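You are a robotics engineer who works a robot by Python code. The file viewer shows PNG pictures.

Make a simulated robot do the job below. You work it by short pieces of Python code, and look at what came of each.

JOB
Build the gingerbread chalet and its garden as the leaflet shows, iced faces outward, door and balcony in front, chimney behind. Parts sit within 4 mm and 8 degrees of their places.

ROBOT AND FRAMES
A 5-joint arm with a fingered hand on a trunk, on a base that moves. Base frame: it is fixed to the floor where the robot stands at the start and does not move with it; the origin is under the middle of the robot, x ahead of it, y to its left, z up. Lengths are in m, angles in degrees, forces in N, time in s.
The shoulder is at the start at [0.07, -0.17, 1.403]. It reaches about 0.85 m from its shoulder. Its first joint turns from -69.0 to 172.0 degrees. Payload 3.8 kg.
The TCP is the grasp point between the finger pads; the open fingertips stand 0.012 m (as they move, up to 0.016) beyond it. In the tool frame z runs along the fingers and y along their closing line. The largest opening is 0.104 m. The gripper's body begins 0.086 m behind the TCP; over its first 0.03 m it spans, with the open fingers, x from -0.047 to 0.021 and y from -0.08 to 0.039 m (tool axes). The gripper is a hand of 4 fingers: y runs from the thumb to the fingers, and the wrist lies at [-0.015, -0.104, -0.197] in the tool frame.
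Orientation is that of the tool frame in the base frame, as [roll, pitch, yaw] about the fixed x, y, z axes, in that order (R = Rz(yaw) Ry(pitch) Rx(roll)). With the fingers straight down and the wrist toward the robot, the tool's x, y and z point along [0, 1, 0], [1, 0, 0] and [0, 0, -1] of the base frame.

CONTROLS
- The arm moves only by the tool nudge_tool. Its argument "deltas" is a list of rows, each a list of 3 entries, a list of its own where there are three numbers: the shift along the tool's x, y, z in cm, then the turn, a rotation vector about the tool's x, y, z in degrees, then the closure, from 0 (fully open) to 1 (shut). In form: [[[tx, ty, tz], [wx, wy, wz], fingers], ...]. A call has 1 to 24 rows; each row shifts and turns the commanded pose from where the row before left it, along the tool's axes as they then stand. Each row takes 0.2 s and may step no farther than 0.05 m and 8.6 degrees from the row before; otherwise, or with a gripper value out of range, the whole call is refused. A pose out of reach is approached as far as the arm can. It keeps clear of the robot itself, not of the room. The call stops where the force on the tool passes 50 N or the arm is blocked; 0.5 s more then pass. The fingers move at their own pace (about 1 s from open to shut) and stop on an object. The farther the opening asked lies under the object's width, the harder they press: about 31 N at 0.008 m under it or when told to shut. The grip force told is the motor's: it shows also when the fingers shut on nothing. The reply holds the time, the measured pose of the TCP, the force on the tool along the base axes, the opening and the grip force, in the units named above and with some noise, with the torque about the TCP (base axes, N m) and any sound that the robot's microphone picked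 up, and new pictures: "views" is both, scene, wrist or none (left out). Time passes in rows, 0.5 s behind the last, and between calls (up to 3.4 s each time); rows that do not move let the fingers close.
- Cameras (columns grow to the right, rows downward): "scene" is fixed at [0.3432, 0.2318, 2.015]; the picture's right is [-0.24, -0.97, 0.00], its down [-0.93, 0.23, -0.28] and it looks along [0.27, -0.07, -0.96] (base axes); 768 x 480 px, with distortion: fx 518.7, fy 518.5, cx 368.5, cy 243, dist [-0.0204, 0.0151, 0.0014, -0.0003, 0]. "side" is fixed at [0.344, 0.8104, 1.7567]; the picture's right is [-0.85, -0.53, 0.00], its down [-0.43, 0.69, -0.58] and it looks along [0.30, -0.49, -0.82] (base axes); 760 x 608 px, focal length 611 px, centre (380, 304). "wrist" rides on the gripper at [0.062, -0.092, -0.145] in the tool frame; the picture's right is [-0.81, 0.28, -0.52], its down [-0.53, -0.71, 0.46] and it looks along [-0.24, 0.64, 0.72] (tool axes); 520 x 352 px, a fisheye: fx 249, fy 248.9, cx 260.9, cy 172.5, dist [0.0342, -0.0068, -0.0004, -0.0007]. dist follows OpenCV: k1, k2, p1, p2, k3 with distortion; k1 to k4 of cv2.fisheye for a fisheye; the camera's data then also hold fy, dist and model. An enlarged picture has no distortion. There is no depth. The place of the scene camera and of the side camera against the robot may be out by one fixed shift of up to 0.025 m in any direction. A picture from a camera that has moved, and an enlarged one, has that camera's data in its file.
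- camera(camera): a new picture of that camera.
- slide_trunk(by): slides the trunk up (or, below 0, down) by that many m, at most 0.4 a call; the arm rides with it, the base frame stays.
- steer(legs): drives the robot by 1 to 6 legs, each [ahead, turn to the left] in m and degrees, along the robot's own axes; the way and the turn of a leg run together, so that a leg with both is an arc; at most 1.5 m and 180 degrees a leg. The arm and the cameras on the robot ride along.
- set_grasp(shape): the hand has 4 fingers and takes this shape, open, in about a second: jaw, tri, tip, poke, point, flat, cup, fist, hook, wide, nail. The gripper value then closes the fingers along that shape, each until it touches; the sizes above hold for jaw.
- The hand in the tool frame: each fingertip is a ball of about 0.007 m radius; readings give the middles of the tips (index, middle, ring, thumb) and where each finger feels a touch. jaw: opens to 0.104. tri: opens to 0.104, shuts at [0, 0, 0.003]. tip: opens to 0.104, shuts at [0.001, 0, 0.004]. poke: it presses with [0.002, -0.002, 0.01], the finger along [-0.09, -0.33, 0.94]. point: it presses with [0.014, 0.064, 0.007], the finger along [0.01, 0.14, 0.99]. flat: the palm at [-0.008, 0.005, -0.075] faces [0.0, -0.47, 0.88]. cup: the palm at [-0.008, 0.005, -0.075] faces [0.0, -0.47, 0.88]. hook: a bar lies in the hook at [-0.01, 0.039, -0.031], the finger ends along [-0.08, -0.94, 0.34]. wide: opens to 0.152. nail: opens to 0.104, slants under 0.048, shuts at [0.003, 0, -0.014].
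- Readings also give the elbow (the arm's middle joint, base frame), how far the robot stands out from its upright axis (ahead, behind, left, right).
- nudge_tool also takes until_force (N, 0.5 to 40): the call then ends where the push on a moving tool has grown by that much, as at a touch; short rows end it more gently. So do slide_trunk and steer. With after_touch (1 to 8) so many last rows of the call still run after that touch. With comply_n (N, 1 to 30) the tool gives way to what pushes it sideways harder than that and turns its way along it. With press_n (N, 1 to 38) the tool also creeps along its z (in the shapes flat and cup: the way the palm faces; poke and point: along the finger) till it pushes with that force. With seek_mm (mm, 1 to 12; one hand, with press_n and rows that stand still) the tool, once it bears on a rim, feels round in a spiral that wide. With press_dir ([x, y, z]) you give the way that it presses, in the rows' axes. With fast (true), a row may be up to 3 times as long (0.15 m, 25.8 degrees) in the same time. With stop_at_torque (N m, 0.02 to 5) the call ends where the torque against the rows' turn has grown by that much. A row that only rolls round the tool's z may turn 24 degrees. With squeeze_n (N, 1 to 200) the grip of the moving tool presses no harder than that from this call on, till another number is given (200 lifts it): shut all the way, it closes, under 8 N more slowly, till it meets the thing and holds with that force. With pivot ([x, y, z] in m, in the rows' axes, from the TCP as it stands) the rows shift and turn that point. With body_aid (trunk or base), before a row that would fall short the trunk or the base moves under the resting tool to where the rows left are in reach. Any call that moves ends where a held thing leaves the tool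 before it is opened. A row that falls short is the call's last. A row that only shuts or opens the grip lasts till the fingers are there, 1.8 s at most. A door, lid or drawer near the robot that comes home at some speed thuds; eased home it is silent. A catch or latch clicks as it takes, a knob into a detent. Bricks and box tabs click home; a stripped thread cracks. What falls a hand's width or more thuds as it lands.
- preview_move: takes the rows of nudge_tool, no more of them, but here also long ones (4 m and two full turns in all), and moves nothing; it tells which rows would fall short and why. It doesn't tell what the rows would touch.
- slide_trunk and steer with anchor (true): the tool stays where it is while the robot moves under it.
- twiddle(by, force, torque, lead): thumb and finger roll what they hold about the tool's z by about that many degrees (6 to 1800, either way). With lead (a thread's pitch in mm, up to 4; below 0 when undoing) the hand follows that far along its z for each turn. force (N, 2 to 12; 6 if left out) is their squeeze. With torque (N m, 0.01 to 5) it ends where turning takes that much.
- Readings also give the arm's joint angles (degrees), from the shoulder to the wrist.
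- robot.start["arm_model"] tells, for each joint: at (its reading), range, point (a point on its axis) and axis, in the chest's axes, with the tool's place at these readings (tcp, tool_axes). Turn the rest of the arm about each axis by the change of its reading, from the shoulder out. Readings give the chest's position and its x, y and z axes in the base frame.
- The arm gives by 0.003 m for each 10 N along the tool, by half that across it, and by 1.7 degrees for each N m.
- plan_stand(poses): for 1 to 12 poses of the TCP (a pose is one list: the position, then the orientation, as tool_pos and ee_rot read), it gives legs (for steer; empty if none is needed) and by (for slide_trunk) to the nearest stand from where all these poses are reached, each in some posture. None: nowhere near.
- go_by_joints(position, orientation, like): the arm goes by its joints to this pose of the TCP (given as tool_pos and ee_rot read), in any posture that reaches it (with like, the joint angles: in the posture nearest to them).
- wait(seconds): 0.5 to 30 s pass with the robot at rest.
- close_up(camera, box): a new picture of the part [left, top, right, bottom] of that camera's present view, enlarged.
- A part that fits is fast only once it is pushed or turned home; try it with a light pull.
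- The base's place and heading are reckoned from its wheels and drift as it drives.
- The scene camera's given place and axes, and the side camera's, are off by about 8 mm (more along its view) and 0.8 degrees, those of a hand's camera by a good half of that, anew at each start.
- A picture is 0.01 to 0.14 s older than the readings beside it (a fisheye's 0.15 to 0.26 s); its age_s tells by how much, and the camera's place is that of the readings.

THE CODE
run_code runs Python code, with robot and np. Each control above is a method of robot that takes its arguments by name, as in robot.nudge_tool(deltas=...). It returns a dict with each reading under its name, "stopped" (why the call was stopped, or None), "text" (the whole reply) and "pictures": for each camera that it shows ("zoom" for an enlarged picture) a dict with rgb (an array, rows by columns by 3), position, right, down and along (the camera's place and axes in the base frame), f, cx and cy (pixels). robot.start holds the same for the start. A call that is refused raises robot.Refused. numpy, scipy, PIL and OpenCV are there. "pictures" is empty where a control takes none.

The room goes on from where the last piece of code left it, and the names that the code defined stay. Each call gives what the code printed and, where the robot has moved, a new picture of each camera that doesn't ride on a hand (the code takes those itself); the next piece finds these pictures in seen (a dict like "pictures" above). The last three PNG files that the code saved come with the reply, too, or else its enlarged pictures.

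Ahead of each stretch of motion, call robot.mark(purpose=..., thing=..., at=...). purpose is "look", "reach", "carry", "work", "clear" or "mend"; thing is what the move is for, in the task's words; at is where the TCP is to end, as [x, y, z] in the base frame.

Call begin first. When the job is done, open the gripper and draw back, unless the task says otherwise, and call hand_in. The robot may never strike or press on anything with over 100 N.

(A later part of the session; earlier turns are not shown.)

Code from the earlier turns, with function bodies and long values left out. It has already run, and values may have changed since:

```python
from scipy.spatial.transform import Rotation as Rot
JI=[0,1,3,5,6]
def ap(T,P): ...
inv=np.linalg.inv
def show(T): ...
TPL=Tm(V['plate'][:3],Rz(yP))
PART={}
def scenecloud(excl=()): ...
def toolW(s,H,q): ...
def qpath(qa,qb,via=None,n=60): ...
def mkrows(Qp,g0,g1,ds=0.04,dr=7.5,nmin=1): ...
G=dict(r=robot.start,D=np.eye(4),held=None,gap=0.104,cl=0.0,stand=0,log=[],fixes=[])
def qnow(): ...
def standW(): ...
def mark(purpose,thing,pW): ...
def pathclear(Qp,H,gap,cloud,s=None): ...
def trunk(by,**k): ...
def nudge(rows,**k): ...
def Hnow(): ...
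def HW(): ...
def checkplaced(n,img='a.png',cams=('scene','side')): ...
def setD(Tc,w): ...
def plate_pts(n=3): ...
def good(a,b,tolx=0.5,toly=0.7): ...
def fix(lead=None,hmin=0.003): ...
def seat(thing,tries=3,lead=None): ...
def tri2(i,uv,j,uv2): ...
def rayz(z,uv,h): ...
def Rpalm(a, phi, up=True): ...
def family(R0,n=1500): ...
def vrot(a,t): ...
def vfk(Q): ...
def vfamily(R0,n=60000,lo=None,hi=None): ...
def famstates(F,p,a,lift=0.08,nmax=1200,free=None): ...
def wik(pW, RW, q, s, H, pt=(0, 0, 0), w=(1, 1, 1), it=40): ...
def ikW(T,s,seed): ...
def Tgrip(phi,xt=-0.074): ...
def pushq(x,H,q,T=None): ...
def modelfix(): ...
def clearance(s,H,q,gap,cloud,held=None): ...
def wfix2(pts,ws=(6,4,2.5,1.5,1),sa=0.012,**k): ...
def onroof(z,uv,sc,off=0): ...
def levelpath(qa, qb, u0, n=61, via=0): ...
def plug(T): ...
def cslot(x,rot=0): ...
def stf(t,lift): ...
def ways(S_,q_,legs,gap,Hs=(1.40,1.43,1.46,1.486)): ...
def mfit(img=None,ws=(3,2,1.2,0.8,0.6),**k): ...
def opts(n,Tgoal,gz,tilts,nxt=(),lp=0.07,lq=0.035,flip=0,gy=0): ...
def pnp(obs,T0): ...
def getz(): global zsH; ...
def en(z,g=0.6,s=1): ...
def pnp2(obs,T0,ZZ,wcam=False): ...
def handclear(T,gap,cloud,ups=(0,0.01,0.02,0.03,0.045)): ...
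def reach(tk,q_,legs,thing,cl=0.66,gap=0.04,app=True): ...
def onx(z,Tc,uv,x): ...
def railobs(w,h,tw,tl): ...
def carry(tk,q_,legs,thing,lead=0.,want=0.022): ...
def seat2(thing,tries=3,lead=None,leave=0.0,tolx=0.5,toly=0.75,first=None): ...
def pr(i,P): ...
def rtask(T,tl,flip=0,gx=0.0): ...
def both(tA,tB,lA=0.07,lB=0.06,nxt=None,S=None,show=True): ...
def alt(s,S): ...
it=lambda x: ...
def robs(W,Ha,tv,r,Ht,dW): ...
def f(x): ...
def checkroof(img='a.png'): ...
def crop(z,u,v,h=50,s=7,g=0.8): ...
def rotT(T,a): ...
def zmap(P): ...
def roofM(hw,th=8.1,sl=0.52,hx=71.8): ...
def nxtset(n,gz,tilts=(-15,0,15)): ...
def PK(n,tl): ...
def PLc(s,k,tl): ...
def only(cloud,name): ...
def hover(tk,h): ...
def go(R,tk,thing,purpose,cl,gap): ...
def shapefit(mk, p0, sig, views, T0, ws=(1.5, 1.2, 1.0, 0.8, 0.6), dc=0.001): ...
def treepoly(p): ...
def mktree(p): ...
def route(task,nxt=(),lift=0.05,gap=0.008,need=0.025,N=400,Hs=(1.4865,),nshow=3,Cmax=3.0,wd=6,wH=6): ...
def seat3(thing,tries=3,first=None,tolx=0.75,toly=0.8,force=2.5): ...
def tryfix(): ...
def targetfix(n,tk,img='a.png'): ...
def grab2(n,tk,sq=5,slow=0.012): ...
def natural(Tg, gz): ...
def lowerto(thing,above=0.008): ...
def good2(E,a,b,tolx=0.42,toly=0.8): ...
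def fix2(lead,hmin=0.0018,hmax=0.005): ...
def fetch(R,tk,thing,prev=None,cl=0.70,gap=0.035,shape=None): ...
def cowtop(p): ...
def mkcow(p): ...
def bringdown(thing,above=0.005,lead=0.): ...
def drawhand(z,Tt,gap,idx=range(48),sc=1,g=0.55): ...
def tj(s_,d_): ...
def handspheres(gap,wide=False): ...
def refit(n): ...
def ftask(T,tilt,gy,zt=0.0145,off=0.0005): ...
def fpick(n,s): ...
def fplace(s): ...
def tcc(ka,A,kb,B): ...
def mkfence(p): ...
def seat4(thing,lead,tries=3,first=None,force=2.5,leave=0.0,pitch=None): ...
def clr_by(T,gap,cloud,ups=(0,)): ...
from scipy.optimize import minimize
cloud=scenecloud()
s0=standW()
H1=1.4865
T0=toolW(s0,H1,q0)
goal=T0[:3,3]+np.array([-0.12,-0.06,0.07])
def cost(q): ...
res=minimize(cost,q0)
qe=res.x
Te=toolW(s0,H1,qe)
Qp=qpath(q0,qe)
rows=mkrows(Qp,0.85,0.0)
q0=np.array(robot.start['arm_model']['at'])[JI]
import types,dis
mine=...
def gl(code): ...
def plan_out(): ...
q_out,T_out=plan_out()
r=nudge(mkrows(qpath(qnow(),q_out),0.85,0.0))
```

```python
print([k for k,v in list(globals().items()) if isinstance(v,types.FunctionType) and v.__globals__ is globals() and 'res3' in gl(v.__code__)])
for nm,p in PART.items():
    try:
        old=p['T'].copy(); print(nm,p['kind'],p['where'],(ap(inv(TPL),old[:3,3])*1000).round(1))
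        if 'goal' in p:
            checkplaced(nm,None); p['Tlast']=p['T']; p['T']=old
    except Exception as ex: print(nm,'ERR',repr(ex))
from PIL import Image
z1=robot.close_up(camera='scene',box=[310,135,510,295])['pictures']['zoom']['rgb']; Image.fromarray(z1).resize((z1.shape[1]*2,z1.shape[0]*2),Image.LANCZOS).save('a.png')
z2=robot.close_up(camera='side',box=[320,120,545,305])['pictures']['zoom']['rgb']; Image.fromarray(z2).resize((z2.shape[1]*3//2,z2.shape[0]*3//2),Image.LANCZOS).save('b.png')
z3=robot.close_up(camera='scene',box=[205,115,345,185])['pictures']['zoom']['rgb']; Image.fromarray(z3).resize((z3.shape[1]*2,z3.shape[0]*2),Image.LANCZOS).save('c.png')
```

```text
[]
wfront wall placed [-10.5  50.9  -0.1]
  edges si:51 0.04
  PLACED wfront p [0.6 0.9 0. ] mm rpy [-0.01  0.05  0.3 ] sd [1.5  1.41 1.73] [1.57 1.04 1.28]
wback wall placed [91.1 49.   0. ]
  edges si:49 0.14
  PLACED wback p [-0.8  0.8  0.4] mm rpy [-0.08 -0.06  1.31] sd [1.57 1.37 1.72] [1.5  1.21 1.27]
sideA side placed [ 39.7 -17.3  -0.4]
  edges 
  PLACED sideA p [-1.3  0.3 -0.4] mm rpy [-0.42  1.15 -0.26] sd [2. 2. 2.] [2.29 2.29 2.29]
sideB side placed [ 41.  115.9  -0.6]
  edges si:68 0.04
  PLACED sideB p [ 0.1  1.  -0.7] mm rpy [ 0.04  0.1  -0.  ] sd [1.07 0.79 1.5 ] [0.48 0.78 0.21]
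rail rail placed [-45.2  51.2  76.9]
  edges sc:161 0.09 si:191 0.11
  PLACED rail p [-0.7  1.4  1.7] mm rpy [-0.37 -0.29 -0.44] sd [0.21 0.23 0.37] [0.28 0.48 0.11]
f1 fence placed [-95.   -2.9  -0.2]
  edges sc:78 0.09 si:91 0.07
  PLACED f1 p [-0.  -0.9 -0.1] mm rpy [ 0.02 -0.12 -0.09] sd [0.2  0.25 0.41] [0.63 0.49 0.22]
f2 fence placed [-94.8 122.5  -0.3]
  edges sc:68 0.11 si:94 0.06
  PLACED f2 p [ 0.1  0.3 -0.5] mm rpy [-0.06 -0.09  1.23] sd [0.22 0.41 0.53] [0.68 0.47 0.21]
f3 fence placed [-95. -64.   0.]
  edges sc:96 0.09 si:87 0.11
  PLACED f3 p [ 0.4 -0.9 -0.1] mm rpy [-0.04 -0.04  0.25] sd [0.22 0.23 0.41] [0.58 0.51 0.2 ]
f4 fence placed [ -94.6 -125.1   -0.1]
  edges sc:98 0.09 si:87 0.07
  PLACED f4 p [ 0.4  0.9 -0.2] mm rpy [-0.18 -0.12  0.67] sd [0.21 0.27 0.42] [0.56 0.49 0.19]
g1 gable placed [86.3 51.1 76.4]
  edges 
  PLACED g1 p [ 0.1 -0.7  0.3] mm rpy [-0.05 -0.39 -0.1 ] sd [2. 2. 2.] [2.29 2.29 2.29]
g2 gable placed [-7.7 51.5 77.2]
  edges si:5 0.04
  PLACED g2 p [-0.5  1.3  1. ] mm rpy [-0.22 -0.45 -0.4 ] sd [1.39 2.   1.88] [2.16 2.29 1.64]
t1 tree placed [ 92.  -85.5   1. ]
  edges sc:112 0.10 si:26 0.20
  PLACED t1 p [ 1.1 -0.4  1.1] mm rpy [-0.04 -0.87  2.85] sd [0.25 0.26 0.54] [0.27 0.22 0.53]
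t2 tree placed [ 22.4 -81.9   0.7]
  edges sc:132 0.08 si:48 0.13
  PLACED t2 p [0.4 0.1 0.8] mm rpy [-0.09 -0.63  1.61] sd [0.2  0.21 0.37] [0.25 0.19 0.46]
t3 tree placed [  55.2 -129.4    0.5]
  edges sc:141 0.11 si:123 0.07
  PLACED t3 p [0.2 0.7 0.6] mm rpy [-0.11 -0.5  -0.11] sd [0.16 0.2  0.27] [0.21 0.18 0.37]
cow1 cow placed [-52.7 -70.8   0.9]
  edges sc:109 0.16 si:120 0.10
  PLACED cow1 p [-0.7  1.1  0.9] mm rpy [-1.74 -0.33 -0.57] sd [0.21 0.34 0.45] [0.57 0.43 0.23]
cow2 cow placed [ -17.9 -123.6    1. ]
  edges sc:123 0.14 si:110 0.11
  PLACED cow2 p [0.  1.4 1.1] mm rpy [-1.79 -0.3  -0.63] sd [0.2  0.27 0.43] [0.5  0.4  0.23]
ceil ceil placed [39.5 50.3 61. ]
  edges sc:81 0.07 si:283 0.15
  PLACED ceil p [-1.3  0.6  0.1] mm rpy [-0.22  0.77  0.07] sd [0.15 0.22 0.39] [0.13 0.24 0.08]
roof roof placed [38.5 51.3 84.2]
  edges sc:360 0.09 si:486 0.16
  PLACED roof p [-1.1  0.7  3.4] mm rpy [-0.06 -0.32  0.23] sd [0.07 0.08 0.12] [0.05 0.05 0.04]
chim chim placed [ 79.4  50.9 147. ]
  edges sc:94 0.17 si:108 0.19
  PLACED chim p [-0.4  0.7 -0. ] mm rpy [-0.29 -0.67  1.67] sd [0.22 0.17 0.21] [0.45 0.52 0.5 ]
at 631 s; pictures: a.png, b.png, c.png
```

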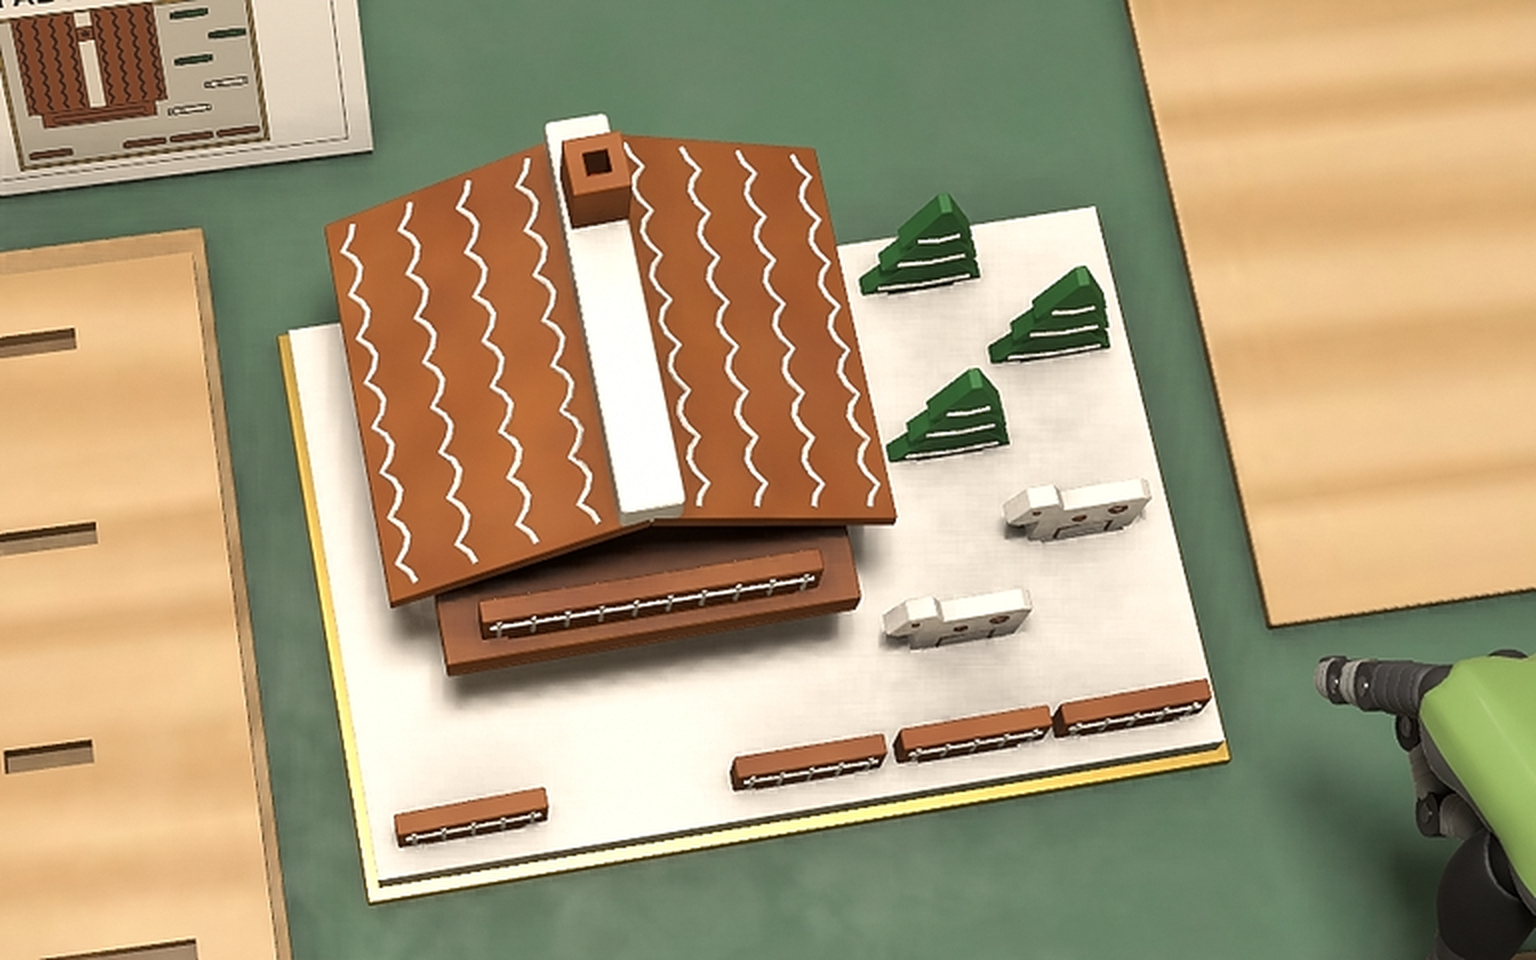

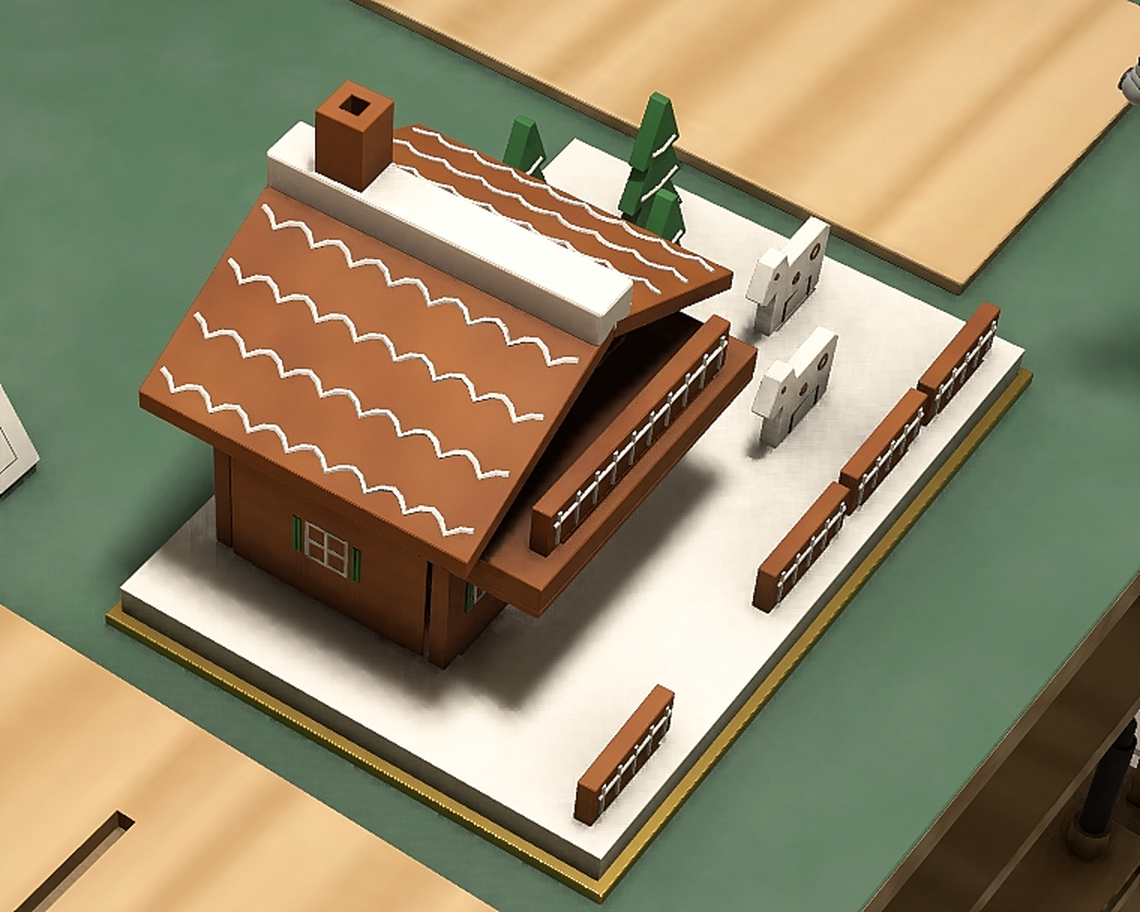

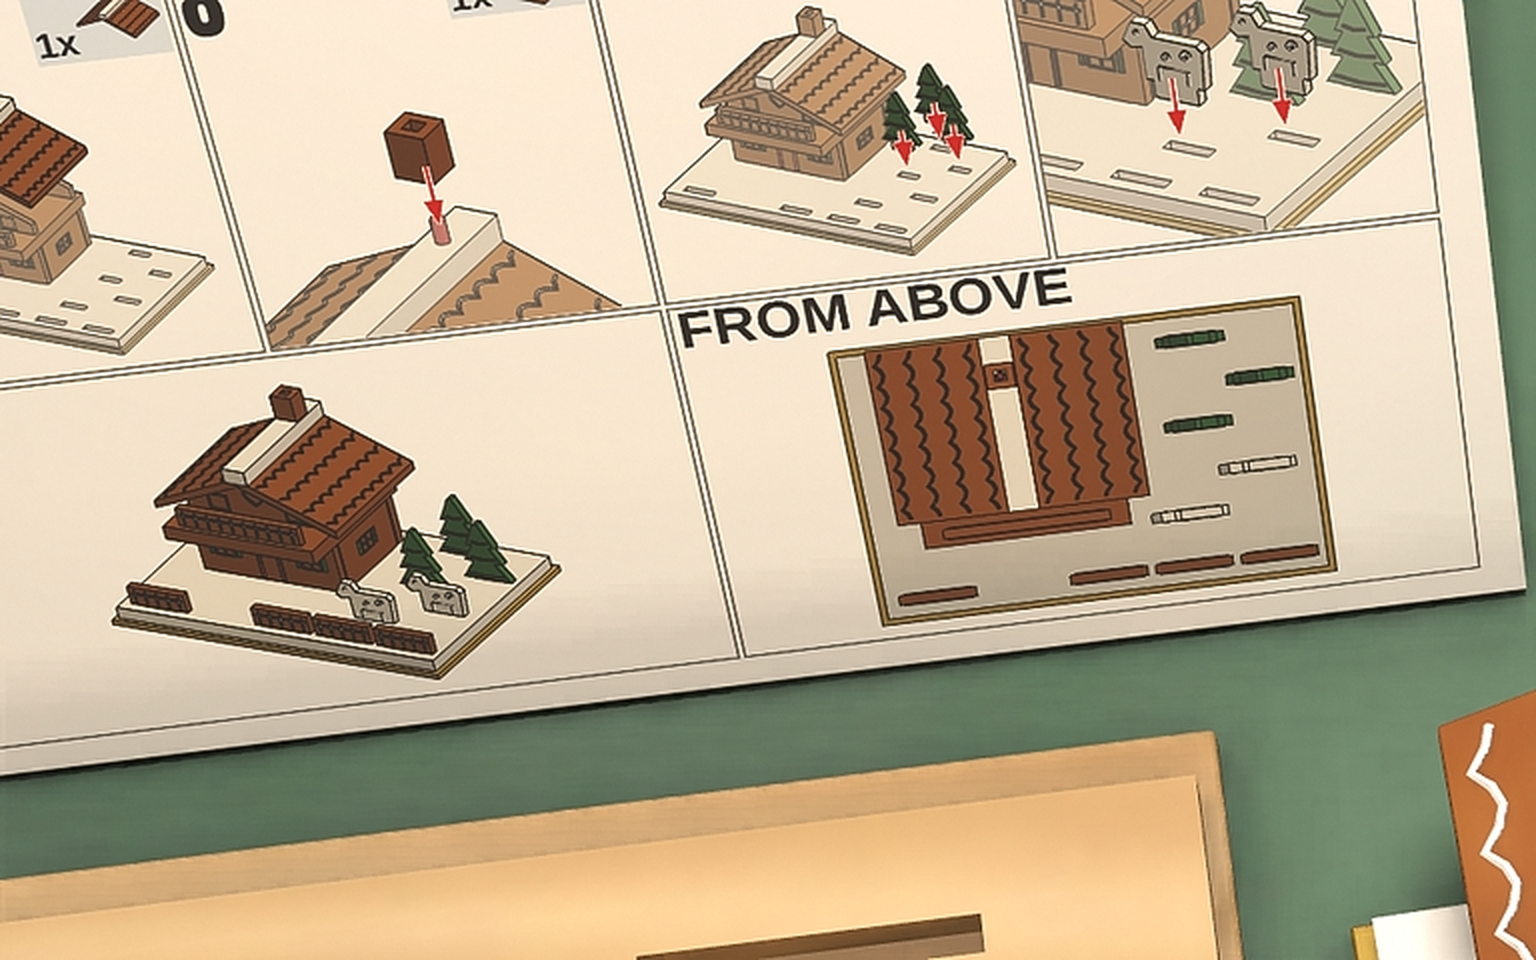

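```python
for nm in ('roof','g1','g2','ceil','rail'):
    p=PART[nm]; M=p['M']; print(nm,{k:(v if np.isscalar(v) else type(v).__name__) for k,v in vars(M).items()})
    print('  T',show(inv(TPL)@p['T']),' goal',show(inv(TPL)@p['goal']), ' last',show(inv(TPL)@p['Tlast']))
for nm in ('roof','g2'):
    M=PART[nm]['M']
    for k,v in vars(M).items():
        if isinstance(v,(list,np.ndarray)) and len(v)<40:
            try: print(nm,k,np.round(np.array(v,dtype=float)*1000,1).tolist())
            except Exception as ex: print(nm,k,str(v)[:900])
w=robot.camera(camera='wrist')['pictures']['wrist']['rgb']; Image.fromarray(w).resize((1040,704),Image.LANCZOS).save('a.png')
z3=robot.close_up(camera='scene',box=[160,95,280,150])['pictures']['zoom']['rgb']; Image.fromarray(z3).resize((z3.shape[1]*2,z3.shape[0]*2),Image.LANCZOS).save('c.png')
```

```text
roof {'E': 'list', 'F': 'list', 'col': 'brown', '_s': 'ndarray', '_p': 'ndarray'}
  T p [38.5 51.3 84.2] mm rpy [ 0.09 -0.29  0.37]  goal p [39.5 50.6 80.8] mm rpy [0.   0.   0.12]  last p [38.3 51.4 84.2] mm rpy [-0.06 -0.32  0.35]
g1 {'E': 'list', 'F': 'list', 'col': 'brown', 'tw': 80, 'tl': 12, '_s': 'ndarray', '_p': 'ndarray'}
  T p [86.3 51.1 76.4] mm rpy [  -0.05   -0.39 -179.98]  goal p [86.5 50.4 76. ] mm rpy [   0.      0.   -179.88]  last p [86.3 51.1 76.4] mm rpy [  -0.05   -0.39 -179.98]
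g2 {'E': 'list', 'F': 'list', 'col': 'brown', 'tw': 80, 'tl': 12, '_s': 'ndarray', '_p': 'ndarray'}
  T p [-7.7 51.5 77.2] mm rpy [-0.34 -0.43 -0.04]  goal p [-7.5 50.2 76. ] mm rpy [0.   0.   0.12]  last p [-8.1 51.5 77.1] mm rpy [-0.22 -0.45 -0.28]
ceil {'E': 'list', 'F': 'list', 'col': 'brown', '_s': 'ndarray', '_p': 'ndarray'}
  T p [39.5 50.3 61. ] mm rpy [-0.18 -0.05  0.12]  goal p [40. 50. 60.] mm rpy [0. 0. 0.]  last p [38.7 50.6 60.1] mm rpy [-0.22  0.77  0.07]
rail {'E': 'list', 'F': 'list', 'col': 'brown', 'tw': 100, 'tl': 12, '_s': 'ndarray', '_p': 'ndarray'}
  T p [-45.2  51.2  76.9] mm rpy [-0.24  0.16 -0.37]  goal p [-44.5  50.1  76. ] mm rpy [0.   0.   0.12]  last p [-45.2  51.5  77.7] mm rpy [-0.37 -0.29 -0.32]
roof E [(array([-0.0718, -0.09  , -0.0016]), array([-0.0718,  0.    ,  0.0452]), array([-1., -0., -0.]), array([ 0.    ,  0.4614, -0.8872]), 'e'), (array([ 0.0718, -0.09  , -0.0016]), array([0.0718, 0.    , 0.0452]), array([1., 0., 0.]), array([ 0.    ,  0.4614, -0.8872]), 'e'), (array([-0.0718,  0.    ,  0.0452]), array([-0.0718,  0.09  , -0.0016]), array([-1., -0., -0.]), array([ 0.    , -0.4614, -0.8872]), 'e'), (array([0.0718, 0.    , 0.0452]), array([ 0.0718,  0.09  , -0.0016]), array([1., 0., 0.]), array([ 0.    , -0.4614, -0.8872]), 'e'), (array([-0.0718,  0.09  , -0.0016]), array([ 0.0718,  0.09  , -0.0016]), array([ 0.    , -0.4614, -0.8872]), array([0., 1., 0.]), 'e'), (array([-0.0718,  0.09  , -0.0016]), array([-0.0718,  0.09  ,  0.0065]), array([-1., -0., -0.]), array([0., 1., 0.]), 'e'), (array([ 0.0718,  0.09  , -0.0016]), array([0.0718, 0.09  , 0.0065]), array([1., 0., 0.]), arra
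roof F [array([[-0.0718, -0.09  , -0.0016],
       [-0.0718,  0.    ,  0.0452],
       [-0.0718,  0.09  , -0.0016],
       [-0.0718,  0.09  ,  0.0065],
       [-0.0718,  0.    ,  0.0533],
       [-0.0718, -0.09  ,  0.0065]]), array([[ 0.0718, -0.09  , -0.0016],
       [ 0.0718,  0.    ,  0.0452],
       [ 0.0718,  0.09  , -0.0016],
       [ 0.0718,  0.09  ,  0.0065],
       [ 0.0718,  0.    ,  0.0533],
       [ 0.0718, -0.09  ,  0.0065]]), array([[-0.0718, -0.09  , -0.0016],
       [-0.0718,  0.    ,  0.0452],
       [ 0.0718,  0.    ,  0.0452],
       [ 0.0718, -0.09  , -0.0016]]), array([[-0.0718,  0.    ,  0.0452],
       [-0.0718,  0.09  , -0.0016],
       [ 0.0718,  0.09  , -0.0016],
       [ 0.0718,  0.    ,  0.0452]]), array([[-0.0718,  0.09  , -0.0016],
       [-0.0718,  0.09  ,  0.0065],
       [ 0.0718,  0.09  ,  0.0065],
       [ 0.0718,  0.09  , -0.0016]]), array([[-0.0718,  0.09  ,
g2 E [(array([-0.0037, -0.0698,  0.0002]), array([-0.0037, -0.0415,  0.0002]), array([-1., -0., -0.]), array([ 0.,  0., -1.]), 'e'), (array([ 0.0037, -0.0698,  0.0002]), array([ 0.0037, -0.0415,  0.0002]), array([1., 0., 0.]), array([ 0.,  0., -1.]), 'e'), (array([-0.0037,  0.0415,  0.0002]), array([-0.0037,  0.0698,  0.0002]), array([-1., -0., -0.]), array([ 0.,  0., -1.]), 'e'), (array([0.0037, 0.0415, 0.0002]), array([0.0037, 0.0698, 0.0002]), array([1., 0., 0.]), array([ 0.,  0., -1.]), 'e'), (array([-0.0037,  0.0698,  0.0002]), array([0.0037, 0.0698, 0.0002]), array([ 0.,  0., -1.]), array([0., 1., 0.]), 'e'), (array([-0.0037,  0.0698,  0.0002]), array([-0.0037,  0.0698,  0.015 ]), array([-1., -0., -0.]), array([0., 1., 0.]), 'e'), (array([0.0037, 0.0698, 0.0002]), array([0.0037, 0.0698, 0.015 ]), array([1., 0., 0.]), array([0., 1., 0.]), 'e'), (array([-0.0037,  0.0698,  0.015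 ]), array(
g2 F [array([[-0.0037, -0.0698,  0.0002],
       [-0.0037, -0.0415,  0.0002],
       [-0.0037,  0.0415,  0.0002],
       [-0.0037,  0.0698,  0.0002],
       [-0.0037,  0.0698,  0.015 ],
       [-0.0037,  0.    ,  0.0498],
       [-0.0037, -0.0698,  0.015 ]]), array([[ 0.0037, -0.0698,  0.0002],
       [ 0.0037, -0.0415,  0.0002],
       [ 0.0037,  0.0415,  0.0002],
       [ 0.0037,  0.0698,  0.0002],
       [ 0.0037,  0.0698,  0.015 ],
       [ 0.0037,  0.    ,  0.0498],
       [ 0.0037, -0.0698,  0.015 ]]), array([[-0.0037, -0.0698,  0.0002],
       [-0.0037, -0.0415,  0.0002],
       [ 0.0037, -0.0415,  0.0002],
       [ 0.0037, -0.0698,  0.0002]]), array([[-0.0037, -0.0415,  0.0002],
       [-0.0037,  0.0415,  0.0002],
       [ 0.0037,  0.0415,  0.0002],
       [ 0.0037, -0.0415,  0.0002]]), array([[-0.0037,  0.0415,  0.0002],
       [-0.0037,  0.0698,  0.0002],
       [ 0.0037,  0.0698,
at 631 s; pictures: a.png, c.png
```

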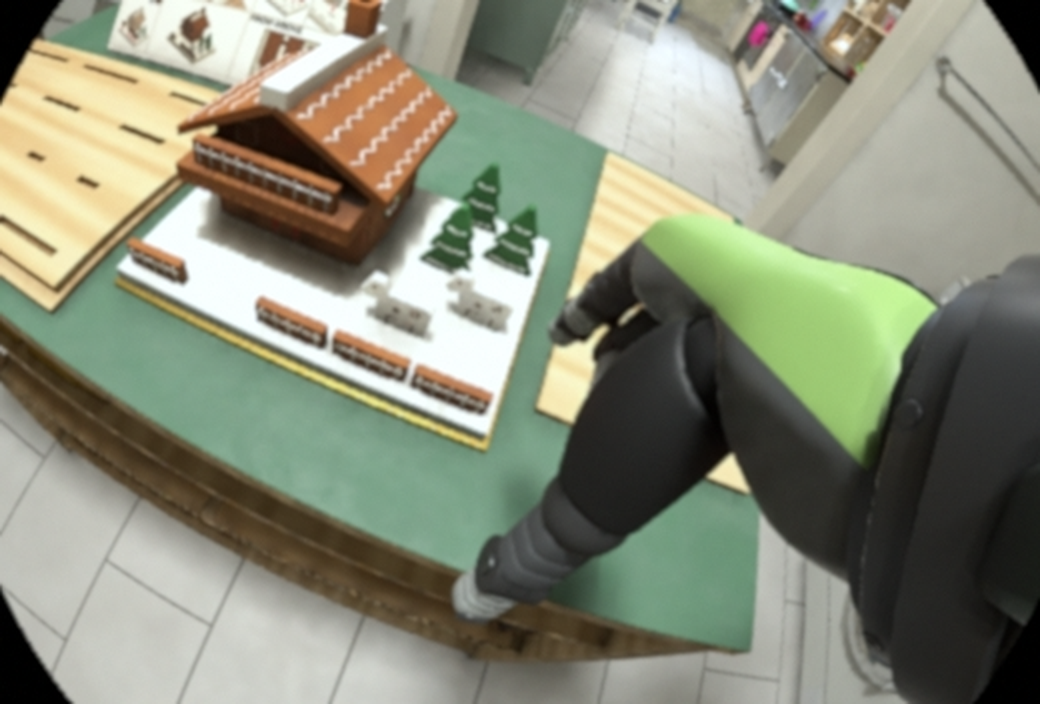

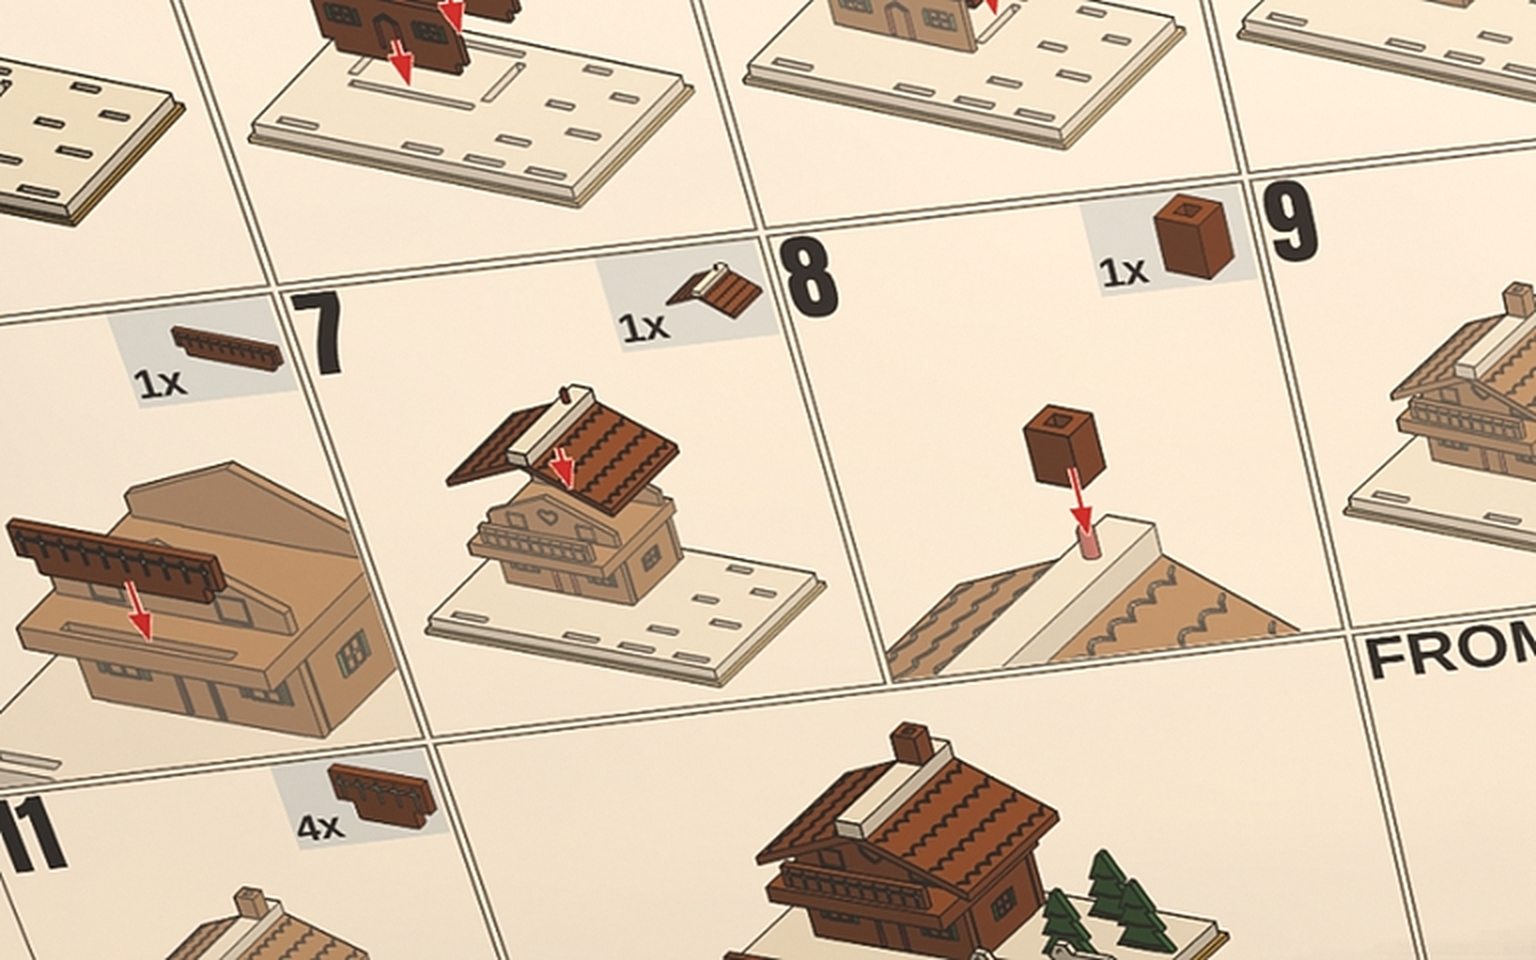

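Request:
hand_in()

```text
Handed in.
```

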